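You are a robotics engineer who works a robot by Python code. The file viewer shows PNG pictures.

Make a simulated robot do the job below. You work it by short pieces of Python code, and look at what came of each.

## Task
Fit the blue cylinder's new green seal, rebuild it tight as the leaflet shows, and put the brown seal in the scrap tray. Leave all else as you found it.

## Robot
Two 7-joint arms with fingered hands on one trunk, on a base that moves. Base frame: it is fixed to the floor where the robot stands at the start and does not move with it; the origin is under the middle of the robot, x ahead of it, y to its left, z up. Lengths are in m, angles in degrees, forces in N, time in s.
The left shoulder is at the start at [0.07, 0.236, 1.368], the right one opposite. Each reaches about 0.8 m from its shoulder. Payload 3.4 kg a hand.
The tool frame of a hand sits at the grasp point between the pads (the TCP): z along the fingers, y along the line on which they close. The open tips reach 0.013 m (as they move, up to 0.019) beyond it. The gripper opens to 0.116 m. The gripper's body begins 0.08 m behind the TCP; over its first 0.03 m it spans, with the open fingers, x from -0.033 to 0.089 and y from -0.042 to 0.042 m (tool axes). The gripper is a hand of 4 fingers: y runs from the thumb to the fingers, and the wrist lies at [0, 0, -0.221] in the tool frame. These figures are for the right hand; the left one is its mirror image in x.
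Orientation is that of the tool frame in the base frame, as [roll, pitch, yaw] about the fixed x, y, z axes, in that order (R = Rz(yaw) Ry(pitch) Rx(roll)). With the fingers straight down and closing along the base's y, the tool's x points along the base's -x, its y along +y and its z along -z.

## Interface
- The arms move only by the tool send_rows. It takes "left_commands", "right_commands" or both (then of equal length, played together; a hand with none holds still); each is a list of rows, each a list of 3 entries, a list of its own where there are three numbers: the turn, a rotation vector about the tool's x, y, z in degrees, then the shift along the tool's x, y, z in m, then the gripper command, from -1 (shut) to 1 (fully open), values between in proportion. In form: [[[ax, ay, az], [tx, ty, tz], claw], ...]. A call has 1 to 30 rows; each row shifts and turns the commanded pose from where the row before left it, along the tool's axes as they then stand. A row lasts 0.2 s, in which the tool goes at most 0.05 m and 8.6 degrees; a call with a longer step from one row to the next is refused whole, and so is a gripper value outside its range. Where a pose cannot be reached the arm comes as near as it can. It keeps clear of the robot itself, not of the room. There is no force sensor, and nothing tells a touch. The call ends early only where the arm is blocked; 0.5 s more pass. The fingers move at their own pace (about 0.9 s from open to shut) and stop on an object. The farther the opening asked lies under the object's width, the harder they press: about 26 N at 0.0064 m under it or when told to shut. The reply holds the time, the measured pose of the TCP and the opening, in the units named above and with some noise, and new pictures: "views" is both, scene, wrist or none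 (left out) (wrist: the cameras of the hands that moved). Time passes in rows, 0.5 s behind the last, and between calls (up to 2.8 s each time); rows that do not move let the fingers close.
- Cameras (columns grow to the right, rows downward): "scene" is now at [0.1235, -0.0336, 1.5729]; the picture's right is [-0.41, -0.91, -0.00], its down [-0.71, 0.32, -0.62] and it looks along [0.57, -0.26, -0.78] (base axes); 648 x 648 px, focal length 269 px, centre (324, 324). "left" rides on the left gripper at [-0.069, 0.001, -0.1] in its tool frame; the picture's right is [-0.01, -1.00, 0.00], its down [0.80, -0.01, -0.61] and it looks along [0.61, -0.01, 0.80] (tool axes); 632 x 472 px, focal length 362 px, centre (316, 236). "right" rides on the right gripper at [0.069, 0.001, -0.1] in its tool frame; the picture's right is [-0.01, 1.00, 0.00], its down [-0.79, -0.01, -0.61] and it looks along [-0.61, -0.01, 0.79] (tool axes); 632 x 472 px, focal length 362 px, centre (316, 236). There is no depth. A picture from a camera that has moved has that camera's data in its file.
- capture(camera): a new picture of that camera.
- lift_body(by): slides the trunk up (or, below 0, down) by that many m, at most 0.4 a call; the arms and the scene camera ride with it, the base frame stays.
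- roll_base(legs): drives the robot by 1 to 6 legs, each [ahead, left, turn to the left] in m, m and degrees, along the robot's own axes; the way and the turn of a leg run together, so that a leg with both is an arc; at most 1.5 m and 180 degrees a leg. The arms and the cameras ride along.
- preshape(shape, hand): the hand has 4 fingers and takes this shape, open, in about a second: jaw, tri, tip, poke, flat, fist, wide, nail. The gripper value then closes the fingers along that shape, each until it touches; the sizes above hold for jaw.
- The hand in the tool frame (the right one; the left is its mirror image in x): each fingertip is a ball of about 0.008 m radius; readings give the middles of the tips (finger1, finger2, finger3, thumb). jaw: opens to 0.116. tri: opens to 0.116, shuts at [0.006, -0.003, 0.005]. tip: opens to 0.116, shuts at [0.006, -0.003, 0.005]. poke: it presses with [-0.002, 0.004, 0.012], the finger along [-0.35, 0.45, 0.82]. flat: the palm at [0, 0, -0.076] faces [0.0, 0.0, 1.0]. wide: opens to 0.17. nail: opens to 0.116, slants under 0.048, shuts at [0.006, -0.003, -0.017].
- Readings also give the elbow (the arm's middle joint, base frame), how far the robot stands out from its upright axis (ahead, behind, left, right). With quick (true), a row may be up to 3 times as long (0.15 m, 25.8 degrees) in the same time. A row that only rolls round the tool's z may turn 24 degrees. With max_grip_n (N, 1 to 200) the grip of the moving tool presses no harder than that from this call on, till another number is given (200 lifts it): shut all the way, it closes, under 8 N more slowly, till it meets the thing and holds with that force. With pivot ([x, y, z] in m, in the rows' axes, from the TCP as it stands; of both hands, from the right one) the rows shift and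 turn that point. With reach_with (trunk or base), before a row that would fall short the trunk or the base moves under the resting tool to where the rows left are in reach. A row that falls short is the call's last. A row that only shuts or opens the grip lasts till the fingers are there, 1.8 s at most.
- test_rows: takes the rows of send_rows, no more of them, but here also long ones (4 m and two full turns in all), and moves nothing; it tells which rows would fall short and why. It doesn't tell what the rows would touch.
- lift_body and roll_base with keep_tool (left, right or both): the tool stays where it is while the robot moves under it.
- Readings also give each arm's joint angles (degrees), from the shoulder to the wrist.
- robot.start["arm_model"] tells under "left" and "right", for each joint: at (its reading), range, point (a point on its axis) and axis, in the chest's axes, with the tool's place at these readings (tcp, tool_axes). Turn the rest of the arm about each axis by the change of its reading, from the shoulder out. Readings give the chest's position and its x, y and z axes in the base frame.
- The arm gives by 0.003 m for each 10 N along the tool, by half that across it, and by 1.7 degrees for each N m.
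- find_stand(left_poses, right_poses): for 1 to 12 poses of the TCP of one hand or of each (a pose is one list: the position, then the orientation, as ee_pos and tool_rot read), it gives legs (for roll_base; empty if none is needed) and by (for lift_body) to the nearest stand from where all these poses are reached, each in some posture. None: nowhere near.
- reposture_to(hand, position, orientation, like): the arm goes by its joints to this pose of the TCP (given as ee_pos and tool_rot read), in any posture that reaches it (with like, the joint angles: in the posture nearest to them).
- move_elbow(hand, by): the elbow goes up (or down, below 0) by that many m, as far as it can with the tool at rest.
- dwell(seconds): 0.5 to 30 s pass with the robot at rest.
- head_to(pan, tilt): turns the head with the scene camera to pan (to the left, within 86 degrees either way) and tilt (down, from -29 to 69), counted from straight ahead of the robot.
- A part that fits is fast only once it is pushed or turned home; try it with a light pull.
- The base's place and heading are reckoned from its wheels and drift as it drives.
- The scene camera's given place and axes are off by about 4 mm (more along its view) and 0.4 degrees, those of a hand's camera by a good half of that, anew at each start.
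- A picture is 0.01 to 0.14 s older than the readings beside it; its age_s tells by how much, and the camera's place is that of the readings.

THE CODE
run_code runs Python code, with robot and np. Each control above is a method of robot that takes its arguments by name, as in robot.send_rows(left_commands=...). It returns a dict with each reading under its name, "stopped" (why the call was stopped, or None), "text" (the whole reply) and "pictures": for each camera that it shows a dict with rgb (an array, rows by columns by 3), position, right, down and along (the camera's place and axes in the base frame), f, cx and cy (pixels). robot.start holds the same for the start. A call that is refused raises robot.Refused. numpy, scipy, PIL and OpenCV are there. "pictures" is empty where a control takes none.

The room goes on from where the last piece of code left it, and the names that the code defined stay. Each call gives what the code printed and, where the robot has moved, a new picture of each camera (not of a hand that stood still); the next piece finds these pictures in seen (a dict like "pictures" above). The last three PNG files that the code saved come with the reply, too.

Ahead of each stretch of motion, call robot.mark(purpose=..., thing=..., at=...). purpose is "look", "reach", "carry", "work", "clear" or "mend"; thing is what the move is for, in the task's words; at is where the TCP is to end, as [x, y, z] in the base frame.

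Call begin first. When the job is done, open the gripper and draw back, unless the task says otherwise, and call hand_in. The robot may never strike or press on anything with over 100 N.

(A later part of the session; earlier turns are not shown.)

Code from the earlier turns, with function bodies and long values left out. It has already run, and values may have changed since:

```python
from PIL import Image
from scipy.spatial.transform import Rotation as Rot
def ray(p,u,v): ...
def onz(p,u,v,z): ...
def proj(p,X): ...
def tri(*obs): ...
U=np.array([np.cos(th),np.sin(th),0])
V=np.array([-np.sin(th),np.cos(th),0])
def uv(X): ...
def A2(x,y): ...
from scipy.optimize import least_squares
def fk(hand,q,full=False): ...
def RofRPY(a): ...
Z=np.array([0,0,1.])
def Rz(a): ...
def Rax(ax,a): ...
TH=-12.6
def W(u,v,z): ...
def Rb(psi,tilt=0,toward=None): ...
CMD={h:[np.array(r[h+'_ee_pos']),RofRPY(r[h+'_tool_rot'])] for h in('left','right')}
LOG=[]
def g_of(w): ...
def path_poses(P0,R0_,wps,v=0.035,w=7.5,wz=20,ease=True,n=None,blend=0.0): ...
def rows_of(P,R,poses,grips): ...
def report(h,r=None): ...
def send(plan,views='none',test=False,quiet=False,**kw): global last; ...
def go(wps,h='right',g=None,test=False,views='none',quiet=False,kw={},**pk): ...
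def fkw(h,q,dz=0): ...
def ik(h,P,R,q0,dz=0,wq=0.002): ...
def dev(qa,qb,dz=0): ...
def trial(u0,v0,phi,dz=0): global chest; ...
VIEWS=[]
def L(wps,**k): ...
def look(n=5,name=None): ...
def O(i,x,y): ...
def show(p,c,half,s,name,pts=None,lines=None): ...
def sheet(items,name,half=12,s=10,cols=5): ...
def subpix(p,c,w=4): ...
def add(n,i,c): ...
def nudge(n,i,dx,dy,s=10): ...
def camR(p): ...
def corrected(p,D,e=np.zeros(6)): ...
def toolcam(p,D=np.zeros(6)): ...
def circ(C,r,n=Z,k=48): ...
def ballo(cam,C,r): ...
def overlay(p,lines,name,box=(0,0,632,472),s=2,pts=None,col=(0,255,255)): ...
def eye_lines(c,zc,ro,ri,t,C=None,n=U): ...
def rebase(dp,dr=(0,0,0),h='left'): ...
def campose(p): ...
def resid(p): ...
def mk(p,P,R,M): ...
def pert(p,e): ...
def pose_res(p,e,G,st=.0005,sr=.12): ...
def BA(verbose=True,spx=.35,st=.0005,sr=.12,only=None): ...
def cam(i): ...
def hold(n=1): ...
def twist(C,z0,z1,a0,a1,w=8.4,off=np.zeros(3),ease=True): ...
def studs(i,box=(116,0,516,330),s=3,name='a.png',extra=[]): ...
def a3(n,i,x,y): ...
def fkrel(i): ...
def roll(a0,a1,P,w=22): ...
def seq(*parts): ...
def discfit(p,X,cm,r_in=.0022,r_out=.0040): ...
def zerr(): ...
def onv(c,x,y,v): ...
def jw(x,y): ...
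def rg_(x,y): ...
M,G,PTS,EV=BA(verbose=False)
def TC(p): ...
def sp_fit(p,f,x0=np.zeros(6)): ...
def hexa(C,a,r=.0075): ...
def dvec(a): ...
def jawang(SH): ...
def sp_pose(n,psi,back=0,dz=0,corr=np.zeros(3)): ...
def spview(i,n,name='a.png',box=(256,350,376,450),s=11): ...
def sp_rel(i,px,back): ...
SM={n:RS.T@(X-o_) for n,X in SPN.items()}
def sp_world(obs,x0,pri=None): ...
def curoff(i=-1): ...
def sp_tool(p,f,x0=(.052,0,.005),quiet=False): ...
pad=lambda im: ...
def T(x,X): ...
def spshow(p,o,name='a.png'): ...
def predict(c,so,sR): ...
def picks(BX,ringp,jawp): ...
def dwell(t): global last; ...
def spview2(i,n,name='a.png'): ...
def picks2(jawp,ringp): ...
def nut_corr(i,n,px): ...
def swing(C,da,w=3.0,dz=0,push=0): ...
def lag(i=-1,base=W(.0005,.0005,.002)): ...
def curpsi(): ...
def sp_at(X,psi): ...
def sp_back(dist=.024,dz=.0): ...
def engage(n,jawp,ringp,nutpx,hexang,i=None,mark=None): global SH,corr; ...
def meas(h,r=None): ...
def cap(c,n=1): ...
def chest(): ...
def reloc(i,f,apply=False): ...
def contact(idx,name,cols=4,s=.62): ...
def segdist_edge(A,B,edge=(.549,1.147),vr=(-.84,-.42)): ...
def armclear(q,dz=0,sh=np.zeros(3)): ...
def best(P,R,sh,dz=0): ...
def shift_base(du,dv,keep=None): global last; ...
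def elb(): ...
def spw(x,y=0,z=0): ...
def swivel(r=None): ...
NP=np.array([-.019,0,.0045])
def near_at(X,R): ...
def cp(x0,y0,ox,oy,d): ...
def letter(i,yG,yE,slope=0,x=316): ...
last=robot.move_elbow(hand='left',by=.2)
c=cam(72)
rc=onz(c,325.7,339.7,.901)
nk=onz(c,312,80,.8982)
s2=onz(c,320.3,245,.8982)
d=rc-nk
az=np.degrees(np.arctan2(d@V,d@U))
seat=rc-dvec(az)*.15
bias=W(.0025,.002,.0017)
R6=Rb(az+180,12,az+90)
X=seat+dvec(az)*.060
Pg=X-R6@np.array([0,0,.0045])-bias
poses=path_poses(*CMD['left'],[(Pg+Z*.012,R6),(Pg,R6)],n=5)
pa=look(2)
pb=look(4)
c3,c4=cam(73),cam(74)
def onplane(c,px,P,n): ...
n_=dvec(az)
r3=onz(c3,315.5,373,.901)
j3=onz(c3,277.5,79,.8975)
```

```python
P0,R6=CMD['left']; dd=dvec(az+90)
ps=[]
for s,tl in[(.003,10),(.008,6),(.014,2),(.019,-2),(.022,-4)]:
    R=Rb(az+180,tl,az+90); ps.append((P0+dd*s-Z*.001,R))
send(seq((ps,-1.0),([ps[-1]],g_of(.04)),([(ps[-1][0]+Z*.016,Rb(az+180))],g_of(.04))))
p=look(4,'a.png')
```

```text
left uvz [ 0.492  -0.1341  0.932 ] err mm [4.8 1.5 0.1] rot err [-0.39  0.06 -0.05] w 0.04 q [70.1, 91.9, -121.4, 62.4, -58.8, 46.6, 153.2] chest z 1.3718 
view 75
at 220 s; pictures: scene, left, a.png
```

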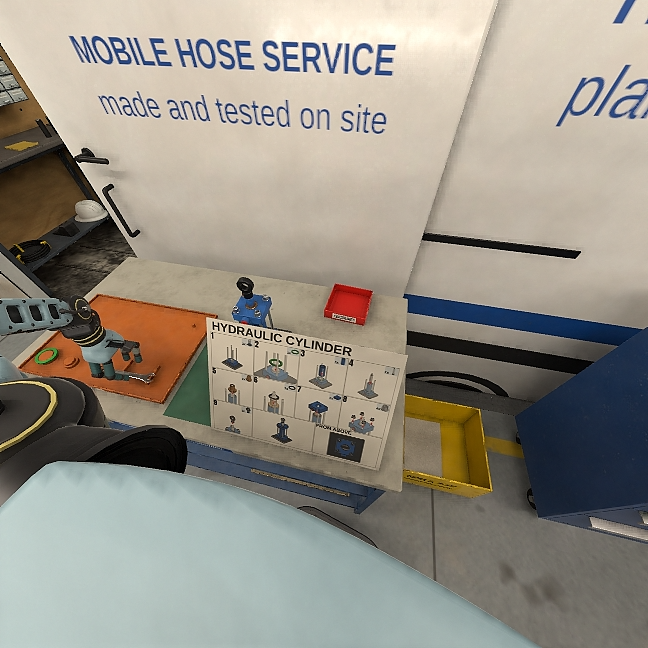

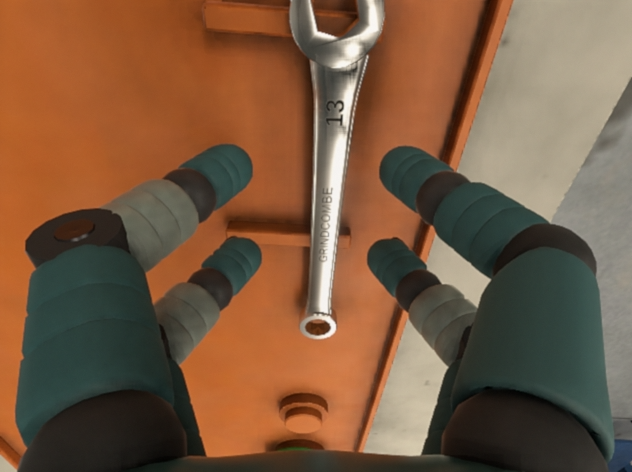

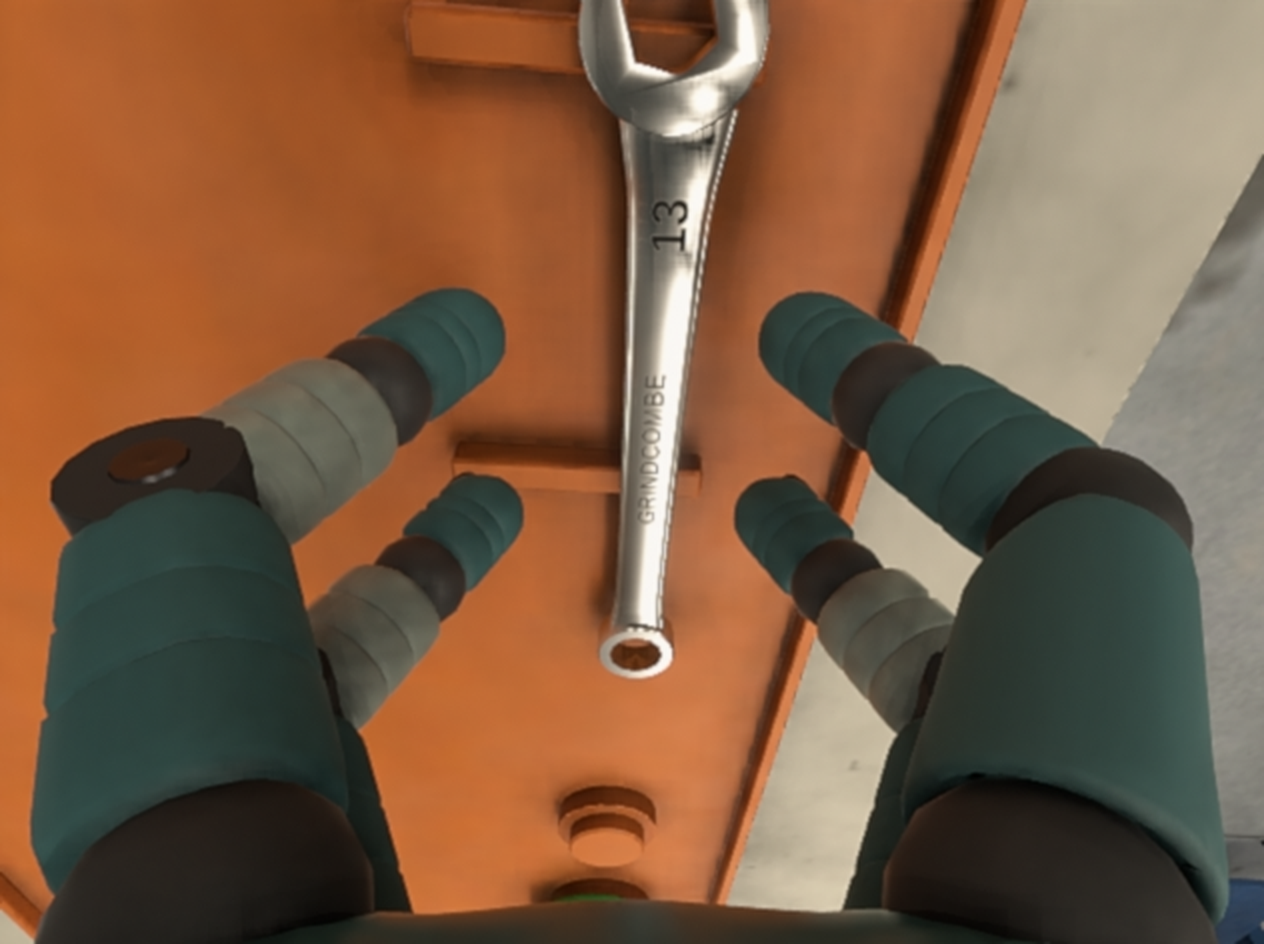

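```python
VIEWS[75]['load']=6; c=cam(75)
for nm,a,b in[('railR+u_near',(205,30.5),None)]: pass
PTS['boss']=tri((cam(72),347,441),(c,303.5,422))[0]; print('boss',uv(PTS['boss']))
f75=dict(sA=(358,18),sC=(317.5,31.5),rc=(318,326.5),s1=(342.5,126))
SP=sp_world([(c,f75)],np.r_[W(.485,-.195,.896),0,0,np.radians(90+TH)],lambda x,T:[x[3]/.01,x[4]/.01,(x[2]-.896)/.001])
robot.mark(purpose='reach',thing='spanner, at its ring',at=spw(.131).tolist())
before=dict(last); shift_base(0,.10)
dd=np.r_[np.array(last['robot x, y, heading'][:2])-before['robot x, y, heading'][:2],0]
CMD['left']=list(meas('left')); CMD['right']=list(meas('right')); CMD['left'][0]=CMD['left'][0]-W(0,0,.001); LOG0=len(LOG)
P0=CMD['left'][0]; az=np.degrees(np.arctan2(SP[1][:,0]@V,SP[1][:,0]@U)); print(az,uv(spw(.131)))
ps=roll(curpsi()%360,az+30,P0); ps+=path_poses(*ps[-1],[(np.r_[spw(.131)[:2],.925],Rb(az))],n=4)
send(seq((ps,g_of(.034)),([ps[-1]],g_of(.034)))); p=look(6,'a.png')
```

```text
boss [0.4875 0.0691 0.8986]
res 7.4 origin [ 0.4853 -0.1935  0.8996] rpy [ 0.0695  1.3236 90.5378]
None [-0.0304, -0.6626, -24.9] chest [ 0.1165 -0.6514  1.3725]
90.53782359794762 [ 0.4841 -0.0626  0.8965]
Traceback (most recent call last):
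  File "code138", line 12, in <module>
    send(seq((ps,g_of(.034)),([ps[-1]],g_of(.034)))); p=look(6,'a.png')
    ~~~~^^^^^^^^^^^^^^^^^^^^^^^^^^^^^^^^^^^^^^^^^^^^
  File "code11", line 65, in send
    r=robot.send_rows(**{k:v[i:i+30] for k,v in args.items()},views=views,**kw); last=r
Refused: row 10 steps farther than a row can; nothing moved
at 222 s; pictures: scene, right, left
```

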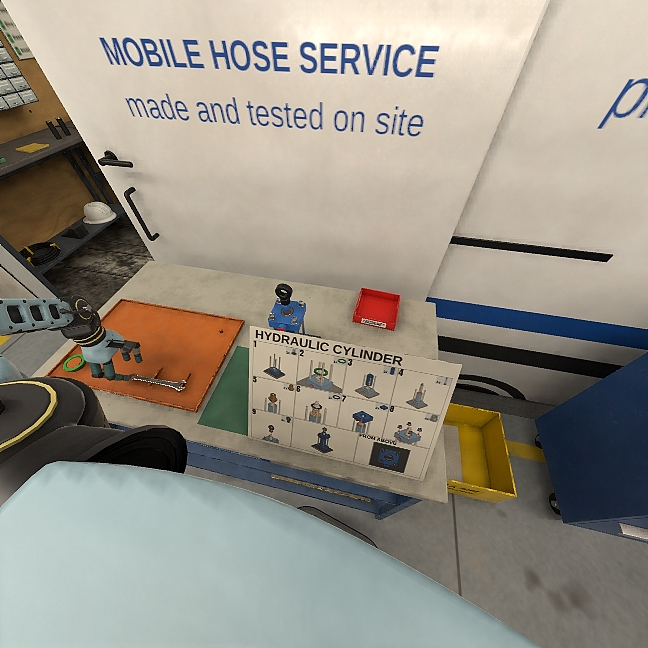

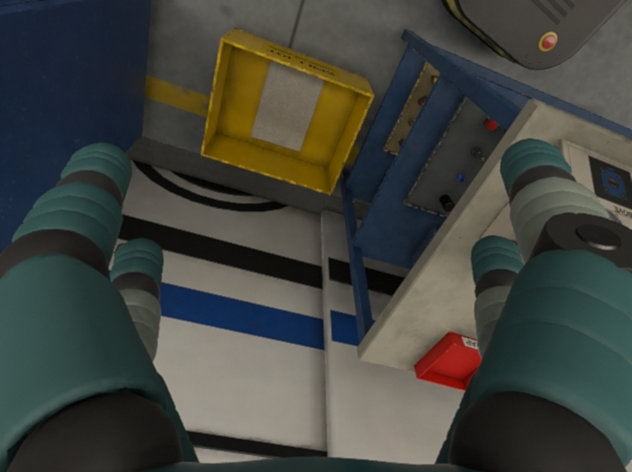

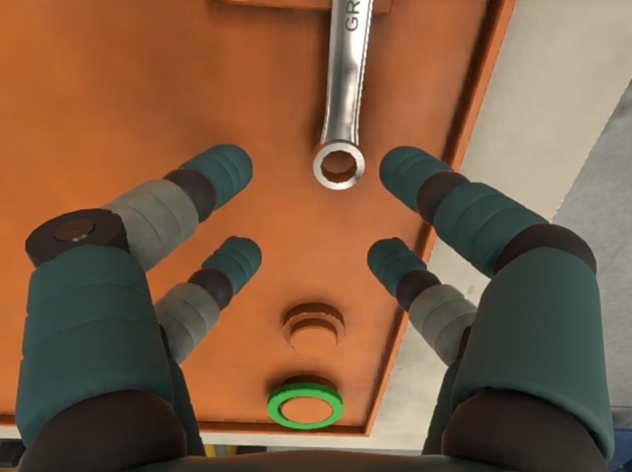

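```python
ps_=[cap('left') for i in range(10)]; Rm=Rot.from_matrix(np.array([campose(q)[1] for q in ps_]+[meas('left')[1]]*3)).mean().as_matrix(); Pm=np.mean([campose(q)[0] for q in ps_]+[meas('left')[0]]*3,0)
CMD['left']=[Pm-W(0,0,.0005),Rot.from_rotvec(-G[3:]).as_matrix()@Rm]
p=look(8); overlay(p,[],'b.png',(250,280,400,450),6)
P0,R0c=CMD['left']; a0=curpsi()%360
ps=[(P0,Rz(a)@R0c) for a in np.cumsum([-12]+[-23]*6)]
ps+=path_poses(*ps[-1],[(np.r_[spw(.131)[:2],.925],Rb(az))],w=8,n=6)
send(seq((ps,g_of(.034)),([ps[-1]],g_of(.034)))); p=look(6,'a.png')
```

```text
view 76
left uvz [ 0.4835 -0.0599  0.924 ] err mm [-0.5  2.7 -1. ] rot err [0.12 0.08 0.11] w 0.0344 q [65.1, 95.1, -115.6, 71.7, -66.6, 43.9, -20.8] chest z 1.3696 
view 77
at 225 s; pictures: scene, left, b.png, a.png
```

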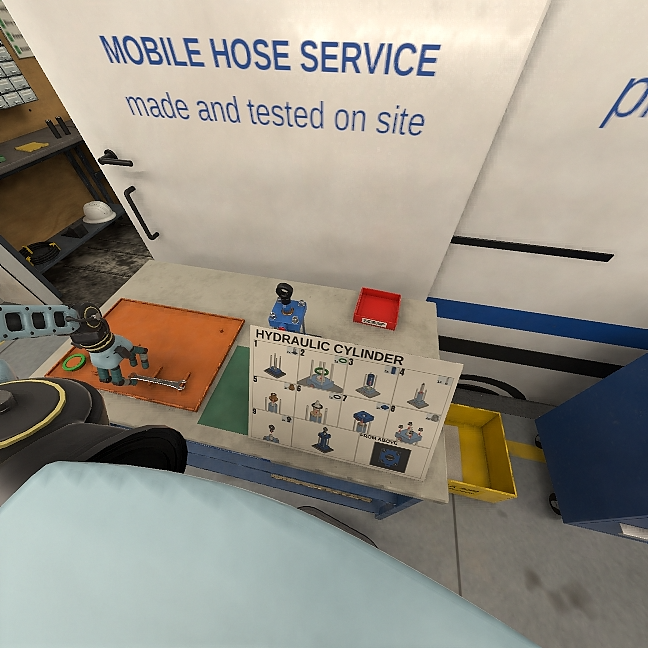

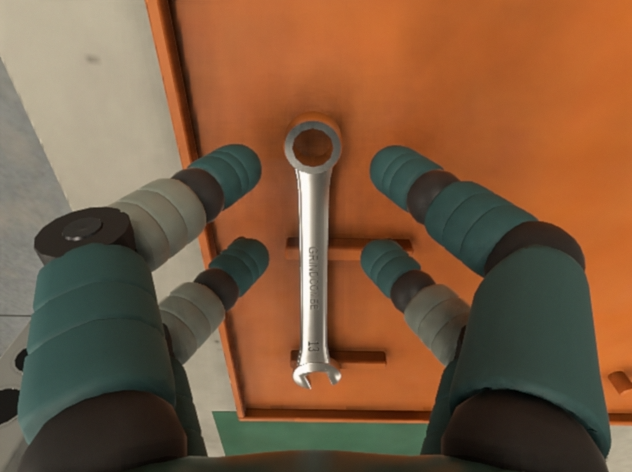

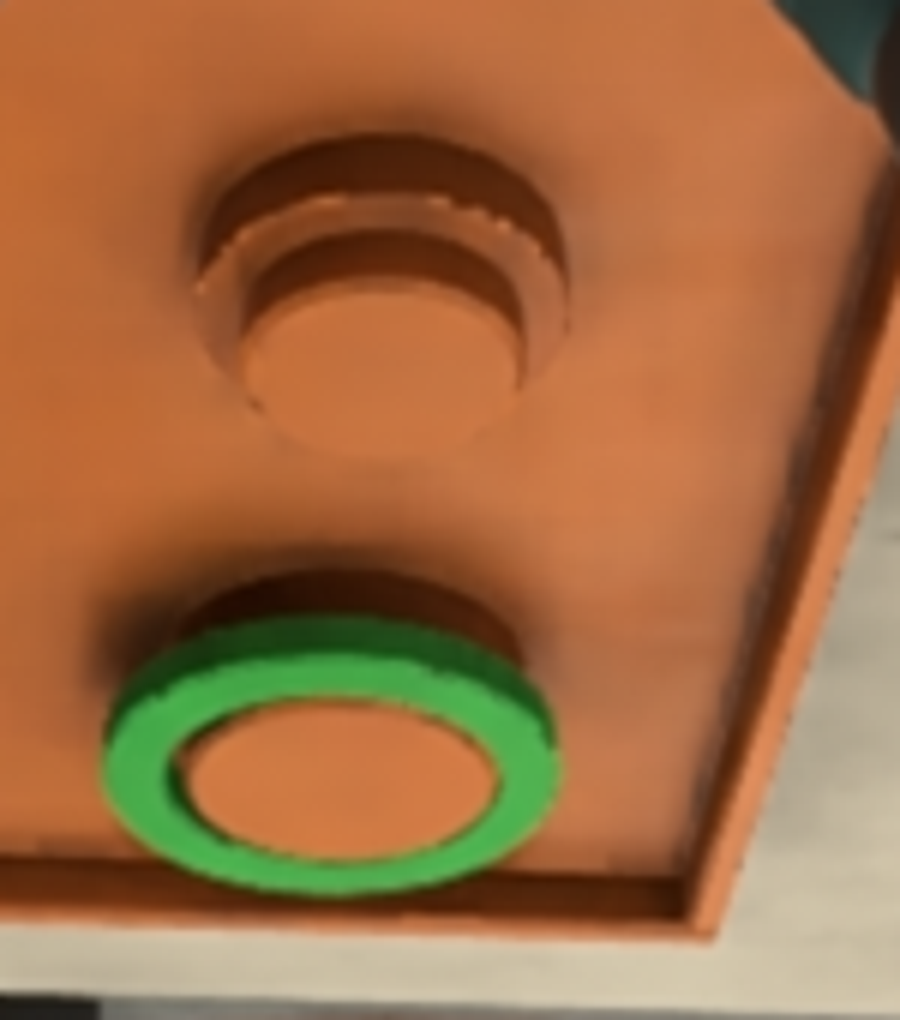

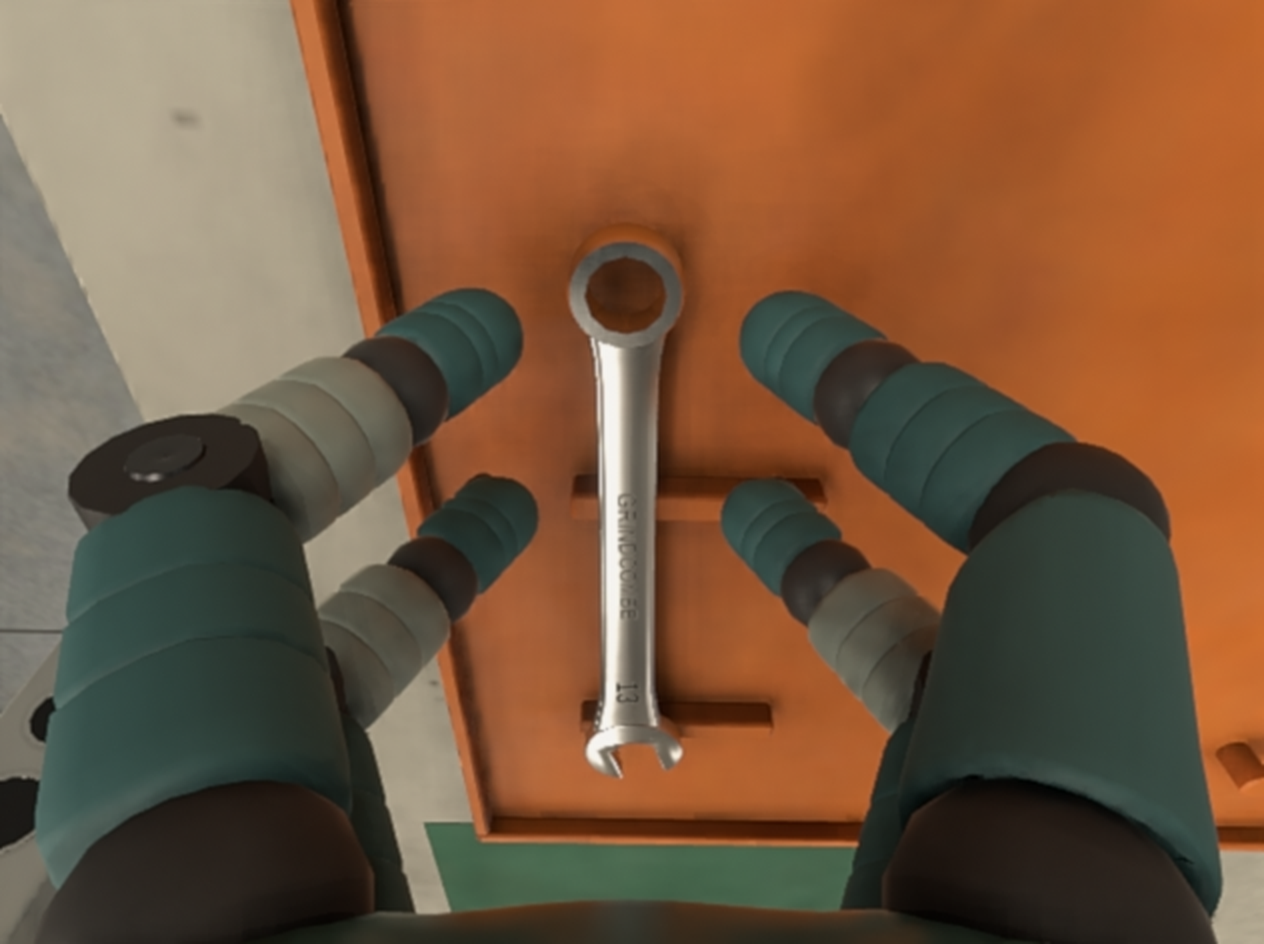

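```python
p=VIEWS[77]
ims=[overlay(p,[],None,(280,112,346,178),8),overlay(p,[],None,(284,335,350,401),8),overlay(p,[],None,(195,385,261,451),8)]
Image.fromarray(np.hstack(ims)).save('a.png')
```

```text
at 225 s; pictures: a.png
```

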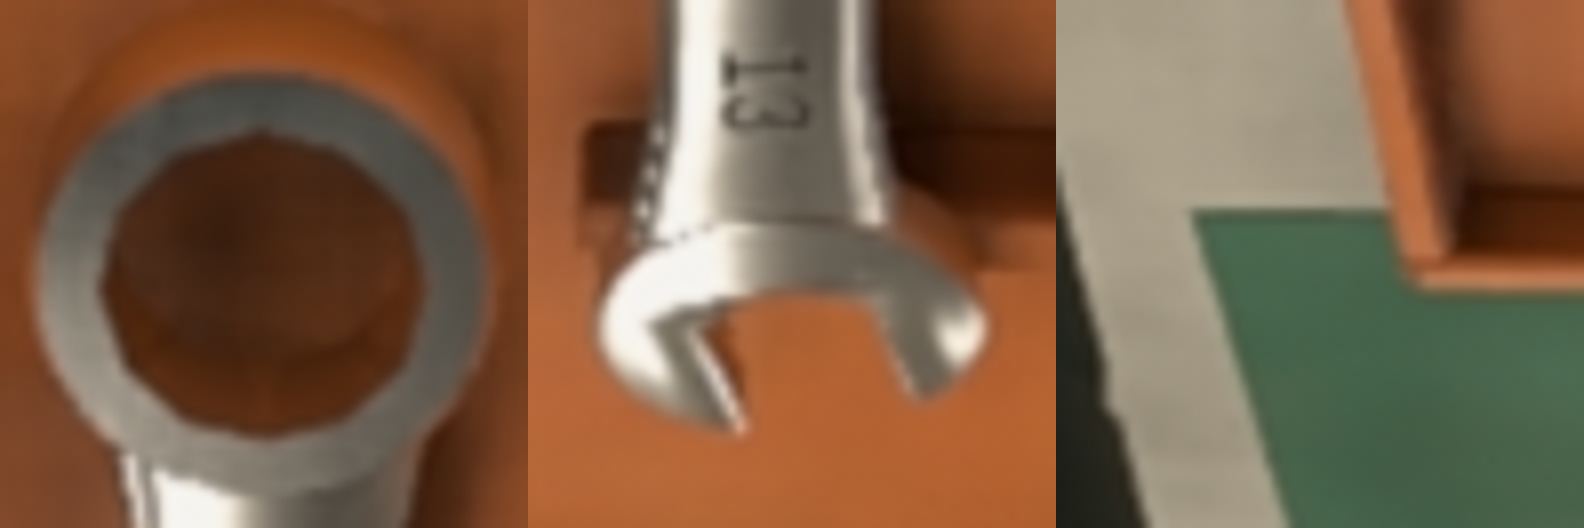

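```python
f77={k:(280+x/8,112+y/8) for k,(x,y) in dict(rL=(100,287),rR=(428,289),rN=(264,439),rF=(262,128)).items()}
f77.update({k:(284+(x-528)/8,335+y/8) for k,(x,y) in dict(sA=(690,322),sC=(872,298),sTA=(742,432),sTC=(920,400),s1=(724,53)).items()})
S7=sp_tool(VIEWS[77],f77,(.131,0,.028))
reloc(77,dict(matFL=(195+(1192-1056)/8,385+208/8,.7),trayFR=(195+(1413-1056)/8,385+287/8,.7)))
VIEWS[77]['load']=6; c=cam(77); print(uv(c['P']), uv(c['P']+c['R']@S7['o']),uv(c['P']+c['R']@S7['rc']))
print('rail',[uv(onz(c,*q,.894)).round(4) for q in[(286,248),(286,260),(386,363)]])
```

```text
origin mm [134.6   1.   27.6] rot [0.9 1.2 0.1] res px 1.1 mid-plane z at far/near pair [30.1 31. ] nut [ 0.1345 -0.0027  0.0252] jaw 14.4
shift mm [-5.   4.2 -0. ] rot [ 0.   -0.    1.28] res [ 0. -0. -0.  0. -0.  0. -0.]
true [ 0.4782 -0.0555  0.9252] cmd [ 0.4841 -0.0626  0.925 ] rot vs cmd [0.06 0.08 1.33]
[ 0.4833 -0.0599  0.9249] [ 0.4838 -0.1944  0.8972] [ 0.4824 -0.0442  0.8993]
rail [array([ 0.4706, -0.096 ,  0.894 ]), array([ 0.4703, -0.1034,  0.894 ]), array([ 0.5293, -0.1863,  0.894 ])]
at 225 s; pictures: none, as the robot has not moved
```

```python
P0,R0c=CMD['left']; print(S7['rc'])
Pg=P0+R0c@np.array([S7['rc'][0]+.019,S7['rc'][1],0]); Pg[2]=.8995
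robot.mark(purpose='reach',thing='spanner, at its ring',at=Pg.tolist())
L([(Pg+Z*.008,R0c),(Pg,R0c)],n=4,g=g_of(.028))
p=look(6); i=len(VIEWS)-1; print(campose(p)[0][2],last['left_fingertips']); spview2(i,None)
```

```text
[-0.0156  0.0008  0.0257]
left uvz [ 0.4837 -0.065   0.8997] err mm [0.4 0.9 0.2] rot err [ 0.1  -0.02  0.21] w 0.0266 q [62.4, 90.6, -118.5, 68.3, -60.8, 39.5, -23.2] chest z 1.3696 
view 78
0.9000662509818695 [[-0.0197, 0.0216, 0.005], [0.0187, 0.0219, 0.0046], [0.0193, -0.0208, 0.0054], [-0.0194, -0.0217, 0.0049]]
at 227 s; pictures: scene, left, a.png
```

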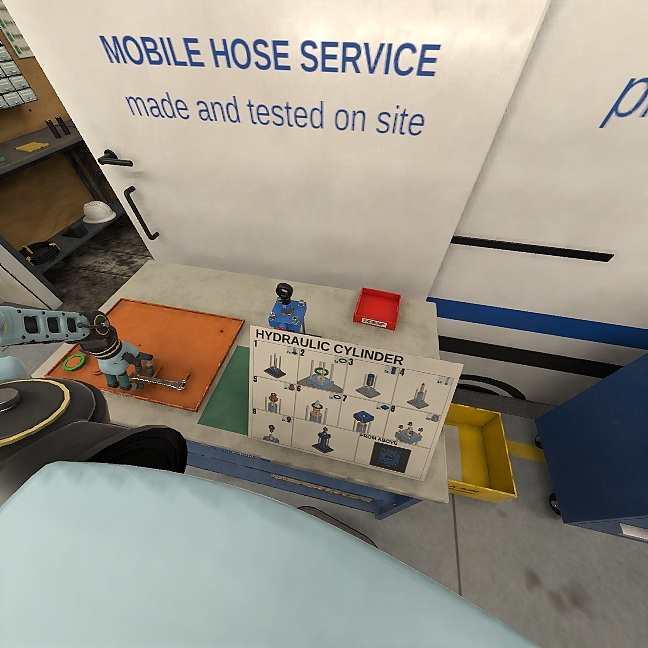

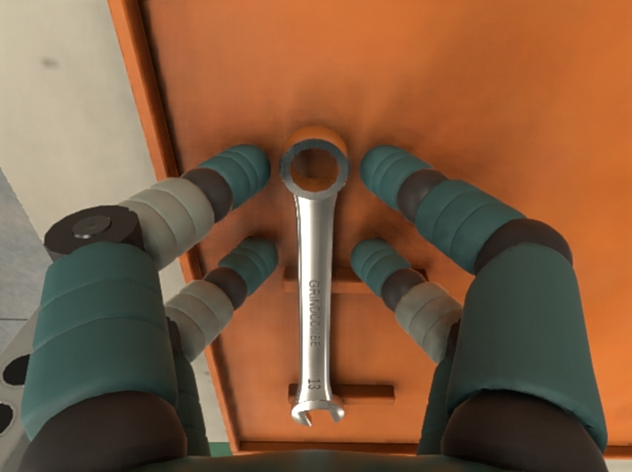

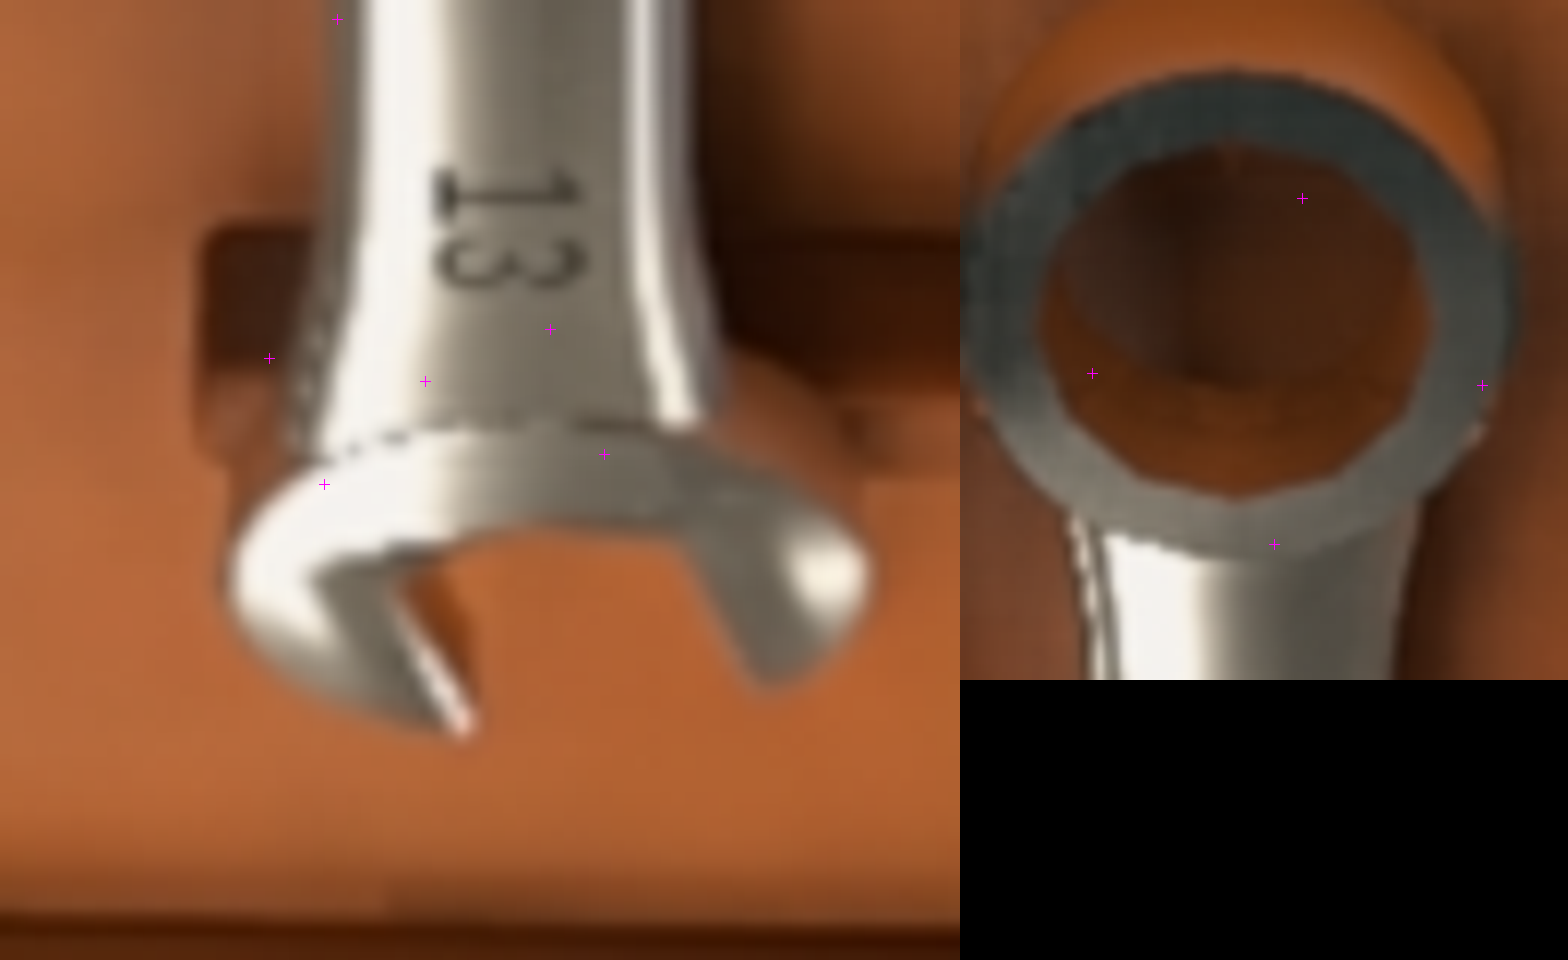

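```python
SH=sp_tool(VIEWS[78],picks2(dict(sA=(395,588),sC=(680,548),sTA=(468,735),sTC=(760,688),s1=(438,172)),dict(rL=(1037,318),rR=(1434,322),rN=(1237,500),rF=(1235,143))),(.131,0,.004)); print(SH['rc'])
for i in (38,39,41,42,44,47,48,49):
    pass
ims=[np.vstack([overlay(VIEWS[i],[],None,(280,370,345,440),3.3),overlay(VIEWS[i],[],None,(283,135,348,205),3.3)]) for i in(39,41,42,47,49,50,78)]
Image.fromarray(np.hstack(ims)).save('a.png')
```

```text
origin mm [130.5   0.5   2.3] rot [0.4 1.1 0.1] res px 1.1 mid-plane z at far/near pair [4.5 5.3] nut [ 0.1305 -0.0032 -0.0001] jaw 14.4
[-0.0197  0.0001  0.0001]
at 227 s; pictures: a.png
```

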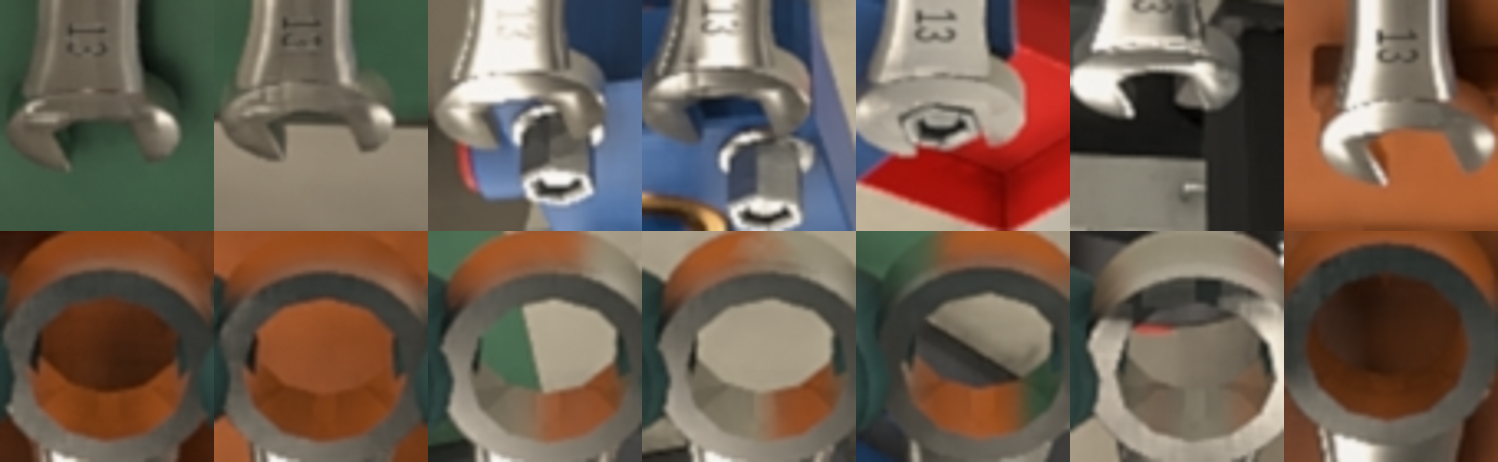

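```python
P0,R0c=CMD['left']; psi=curpsi(); Pg=P0+R0c@np.array([-.0005,0,0])-Z*.0013; gs=g_of(.0115)
send(seq(([(Pg,R0c)],g_of(.028)),([(Pg,R0c)],gs)),max_grip_n=20,quiet=True); print(last['left_fingertips'])
X=Pg+R0c@NP
def tl(h,th): R=Rb(psi,th,psi); return (X+Z*h-R@NP,R)
send(seq(([tl(.0015,1.5),tl(.003,3.2),tl(.0035,4.3),tl(.007,4.0),tl(.014,3),tl(.02,2)],gs))); print(last['left_fingertips'])
p=look(4); ta=last['time_s']; spview2(len(VIEWS)-1,None)
```

```text
[[-0.0191, 0.0152, 0.0034], [0.0184, 0.0122, 0.0032], [0.0194, -0.0114, 0.0032], [-0.0197, -0.0138, 0.0028]]
left uvz [ 0.4833 -0.064   0.9162] err mm [ 0.   1.6 -1.3] rot err [ 0.04 -0.31  0.2 ] w 0.0157 q [63.7, 95.0, -115.4, 74.3, -71.1, 41.0, -15.7] chest z 1.3696 
[[-0.0186, 0.0127, 0.0024], [0.0189, 0.0064, 0.0004], [0.0187, -0.0038, 0.0001], [-0.0192, -0.0131, 0.0028]]
view 79
at 230 s; pictures: scene, left, a.png
```

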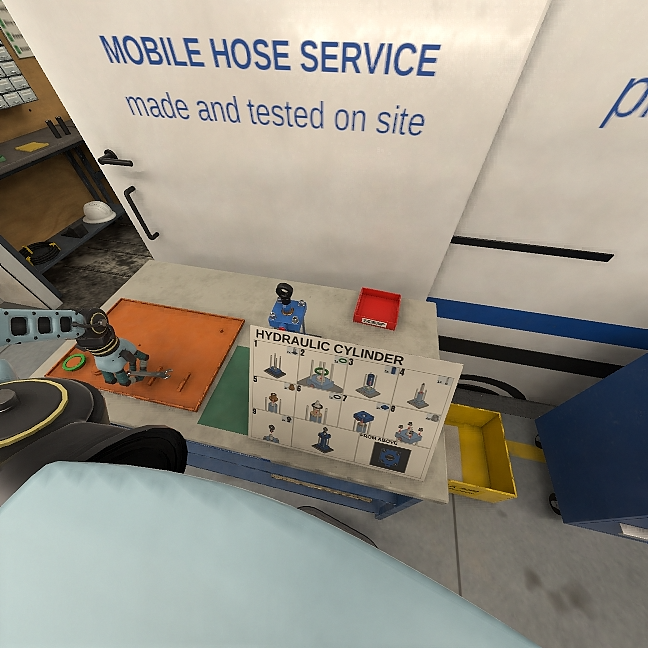

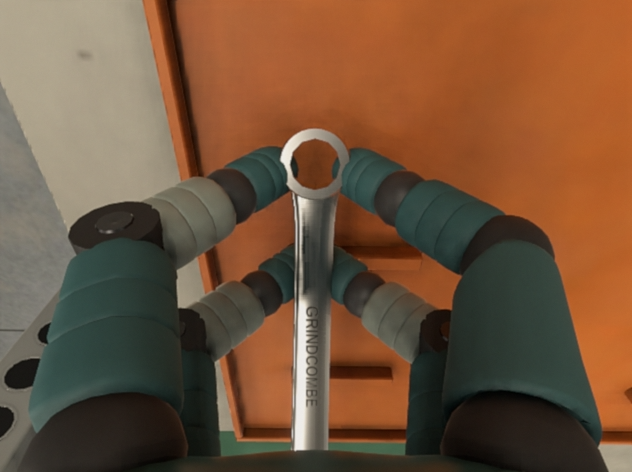

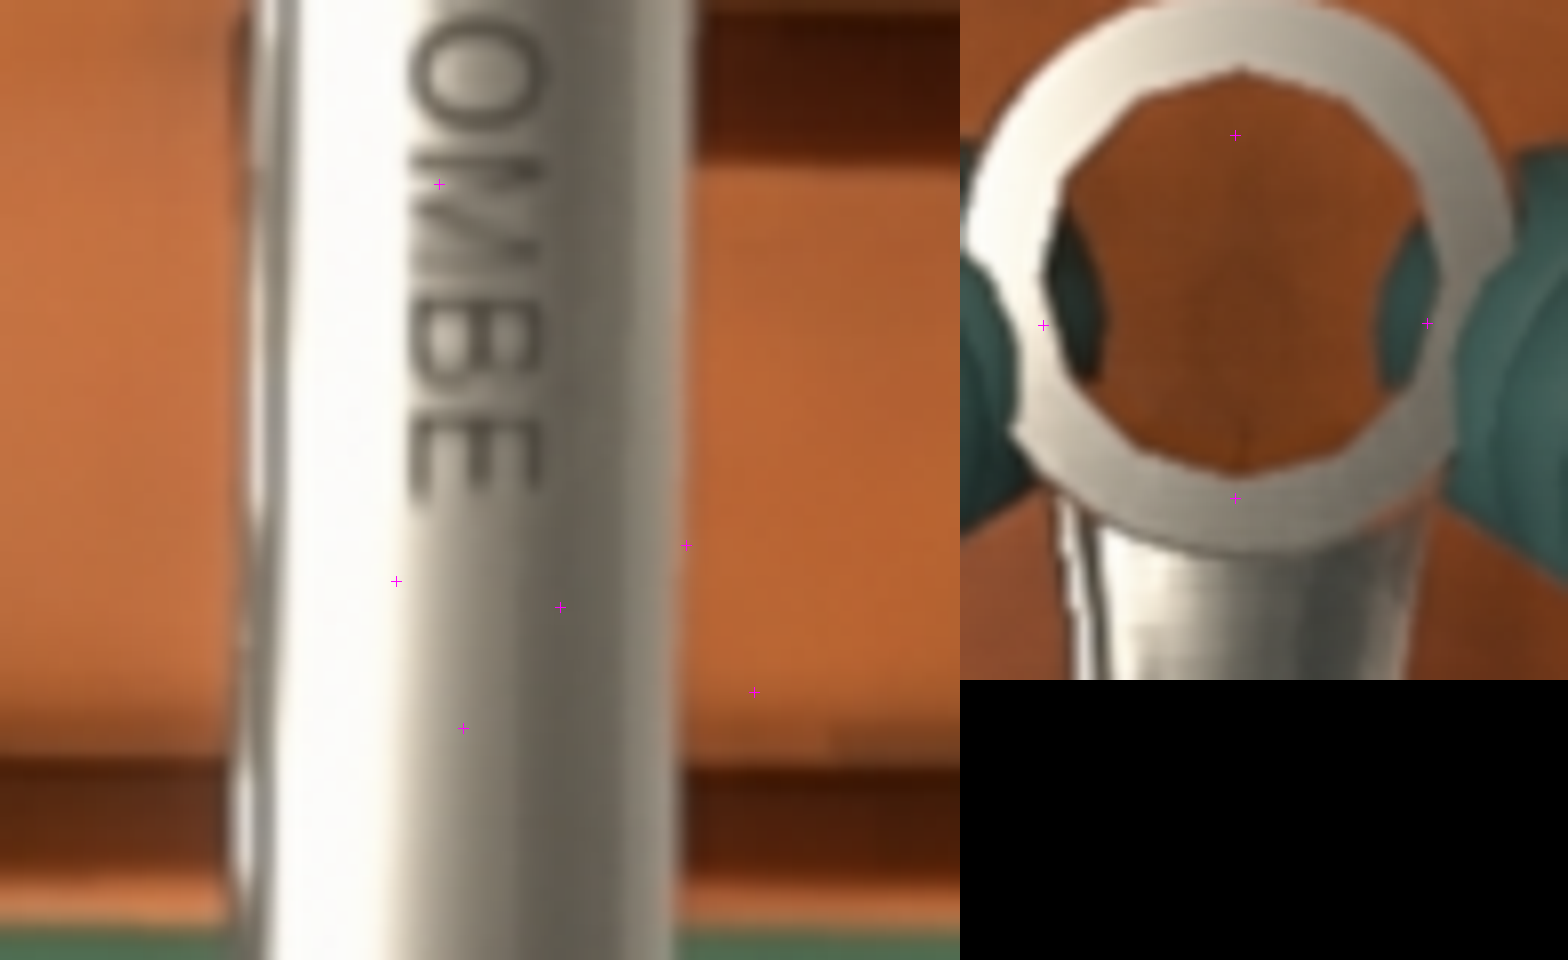

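```python
def sp_tool2(p,f,x0):
    tc=TC(p); Rn=np.diag([-1.,1,-1])
    def T(x,X): return Rot.from_rotvec(x[3:]).apply(Rn@X)+x[:3]
    def res(x): return np.concatenate([(proj(tc,T(x,SM[n]))-c_)/.5 for n,c_ in f.items()]+[[x[3]/np.radians(4)]])
    s=least_squares(res,x0,x_scale=1e-3); o={n:T(s.x,X) for n,X in SM.items()}; o['o']=s.x[:3]; o['R']=Rot.from_rotvec(s.x[3:]).as_matrix()@Rn
    print('rot',np.degrees(s.x[3:]).round(1),'res',np.abs(s.fun[:-1]*.5).max().round(1),'nut',o['nut'],'ring mid',T(s.x,np.array([.15,0,0])),'x.112',T(s.x,np.array([.112,0,0]))); return o
f79=picks2(dict(Eb=(420,497),Et=(535,490)),dict(rL=(1043,272),rR=(1442,275),rN=(1240,478),rF=(1243,68))); f79['G']=(312.5,306.5)
S9=sp_tool2(VIEWS[79],f79,np.array([.12,0,-.05,0,.4,0]))
dwell(1.5); p=look(4); print(last['left_fingertips'])
Image.fromarray(np.hstack([overlay(VIEWS[i],[],None,(240,110,390,460),3) for i in(79,80)])).save('a.png')
```

```text
rot [-1.  21.9  1.2] res 0.7 nut [ 0.1179 -0.001  -0.0548] ring mid [-0.0204  0.      0.0033] x.112 [ 0.0148  0.0007 -0.0109]
view 80
[[-0.0186, 0.0127, 0.0024], [0.0182, 0.0061, 0.0017], [0.0187, -0.0038, 0.0001], [-0.0192, -0.0131, 0.0028]]
at 231 s; pictures: scene, a.png
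```

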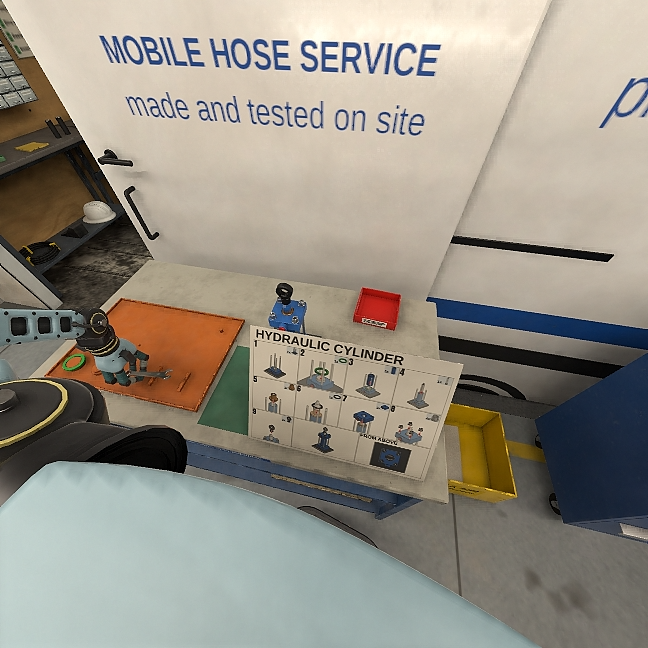

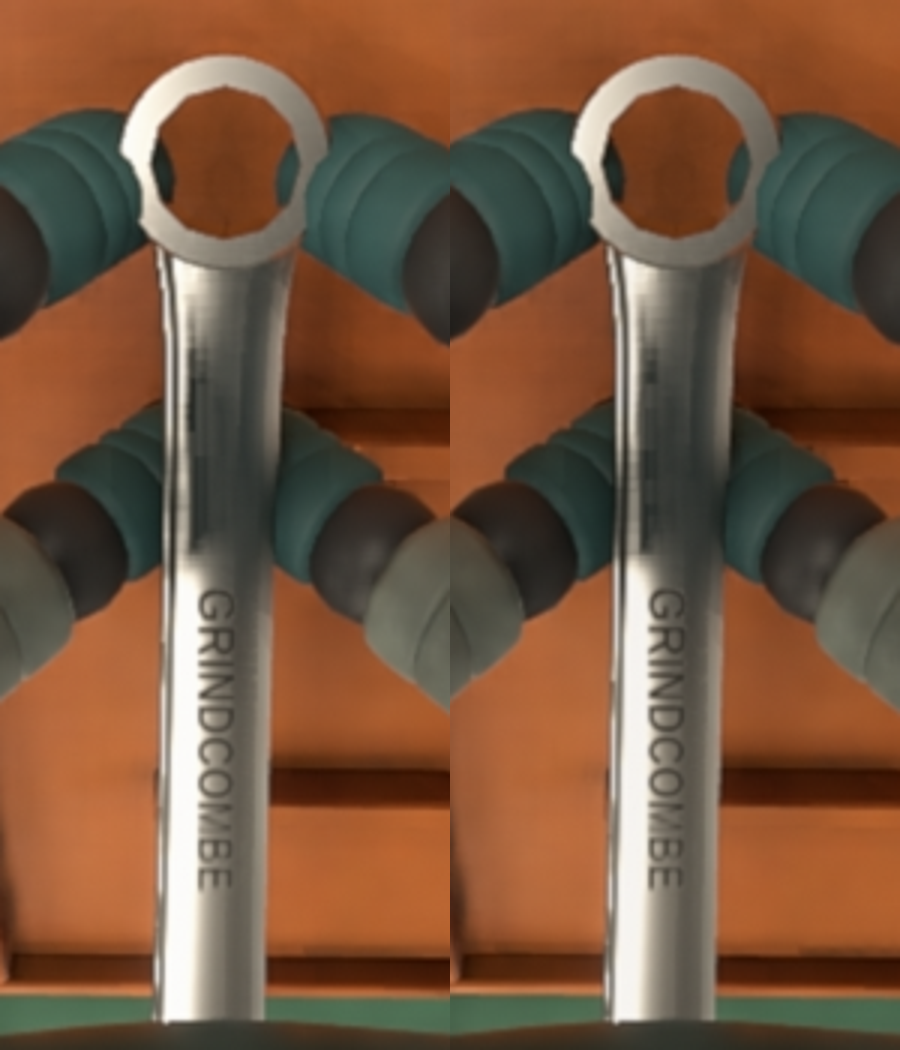

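```python
SH=S9
def sp_R(h): return Rz(TH+h)@SH['R'].T
def sp_X(X,h): R=sp_R(h); return (np.array(X)-R@SH['nut'],R)
def sp_T(P,h): return (np.array(P),sp_R(h))
robot.mark(purpose='reach',thing='front-right flange nut, with the spanner',at=W(.611,-.635,1.068).tolist())
wps=[sp_T(W(.49,-.075,.98),86),sp_T(W(.55,-.20,1.14),55),sp_T(W(.60,-.34,1.205),25),sp_T(W(.615,-.455,1.21),0)]
poses=path_poses(*CMD['left'],wps,v=.03,w=7,blend=2); print(len(poses),[uv(P+R@SH['nut']).round(3).tolist() for P,R in poses])
t=send(seq((poses,gs)),test=True)
if 'every row' in t['text']:
    send(seq((poses,gs),(poses[-1:],gs))); print(last['left_fingertips']); p=look(6,'a.png')
```

```text
21 [[0.485, -0.189, 0.971], [0.485, -0.196, 0.977], [0.486, -0.206, 0.983], [0.486, -0.216, 0.995], [0.483, -0.228, 1.017], [0.481, -0.243, 1.039], [0.48, -0.257, 1.062], [0.479, -0.272, 1.084], [0.478, -0.285, 1.106], [0.478, -0.3, 1.126], [0.478, -0.315, 1.144], [0.477, -0.33, 1.159], [0.477, -0.346, 1.172], [0.478, -0.362, 1.184], [0.479, -0.378, 1.195], [0.48, -0.394, 1.203], [0.481, -0.409, 1.21], [0.481, -0.424, 1.214], [0.482, -0.439, 1.215], [0.484, -0.452, 1.216], [0.485, -0.458, 1.217]]
every row is in reach
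left fingertips at the last pose, as now bent (base frame): [[0.522, -0.567, 1.214], [0.485, -0.567, 1.202], [0.483, -0.577, 1.203], [0.516, -0.593, 1.215]]
left uvz [ 0.6163 -0.4518  1.2118] err mm [1.3 3.2 1.8] rot err [-0.13  0.01  0.01] w 0.0155 q [75.4, 78.3, -64.6, 129.0, -104.4, 89.5, -27.4] chest z 1.3695 
[[-0.0186, 0.0127, 0.0024], [0.0182, 0.0061, 0.0017], [0.0187, -0.0038, 0.0001], [-0.0192, -0.0131, 0.0028]]
view 81
at 236 s; pictures: scene, left, a.png
```

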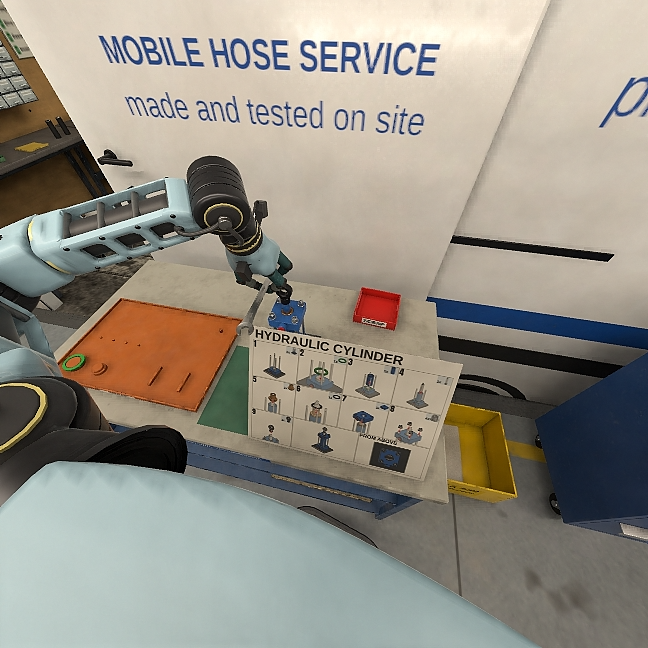

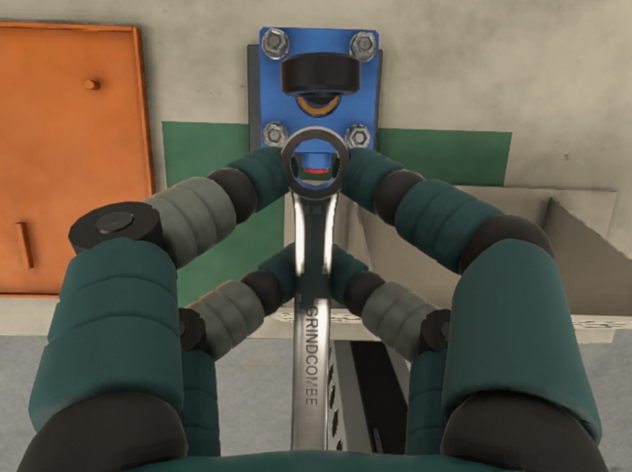

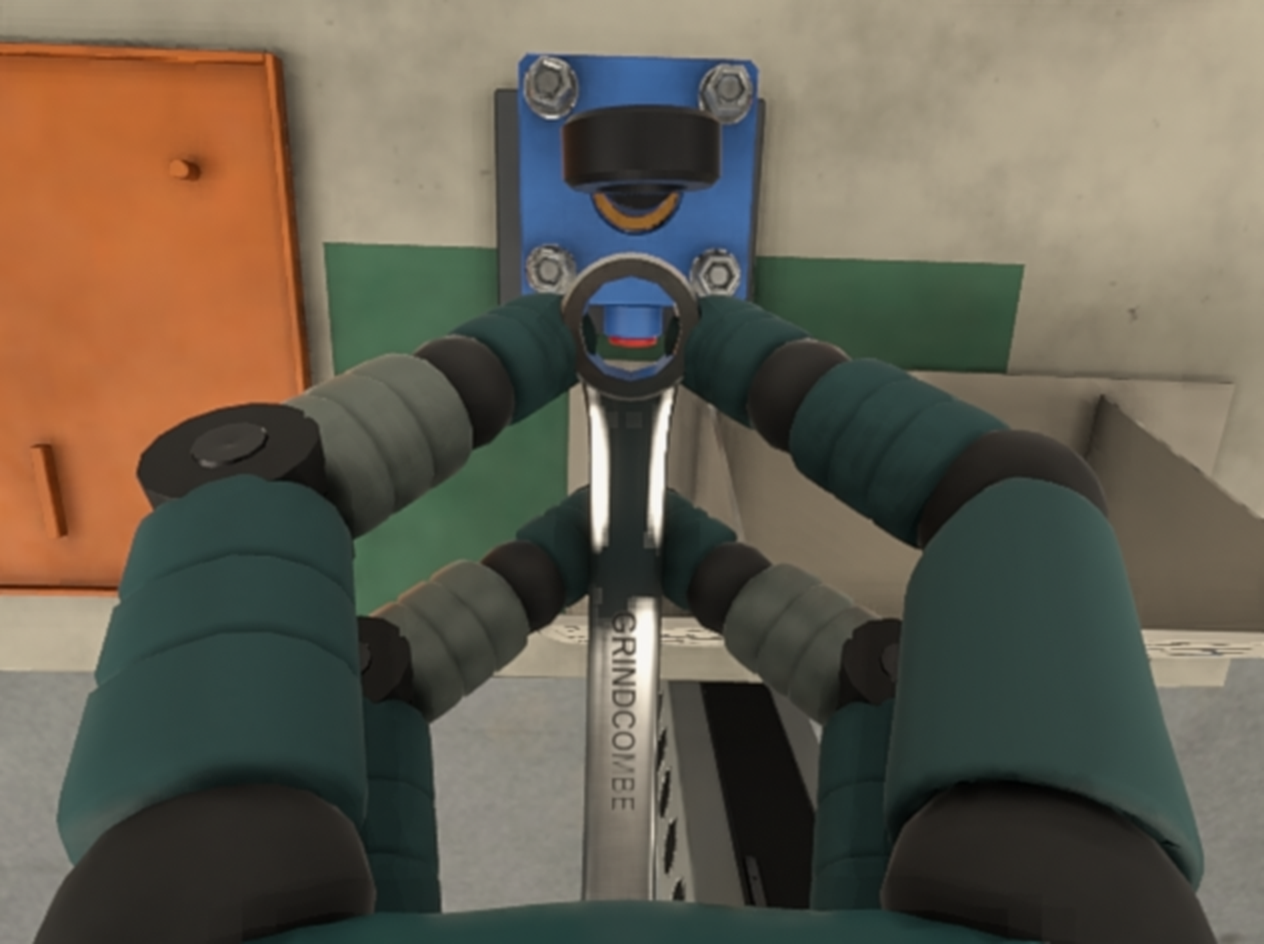

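```python
p=VIEWS[81]
def crops(p,cs,name='a.png',h=16,s=12,cols=4,gam=1.):
    ims=[overlay(p,[],None,(x-h,y-h,x+h,y+h),s) for (x,y) in cs]
    ims=[(255*(im/255.)**gam).astype(np.uint8) for im in ims]
    while len(ims)%cols: ims.append(ims[0]*0)
    Image.fromarray(np.vstack([np.hstack(ims[i:i+cols]) for i in range(0,len(ims),cols)])).save(name)
    def back(k,X,Y): x,y=cs[k]; return (x-h+(X-(k%cols)*2*h*s)/s,y-h+(Y-(k//cols)*2*h*s)/s)
    return back
bk=crops(p,[(274,41),(365,44),(274,135),(358,138),(162,121),(512,132),(311,312),(311,400)])
```

```text
at 236 s; pictures: a.png
```

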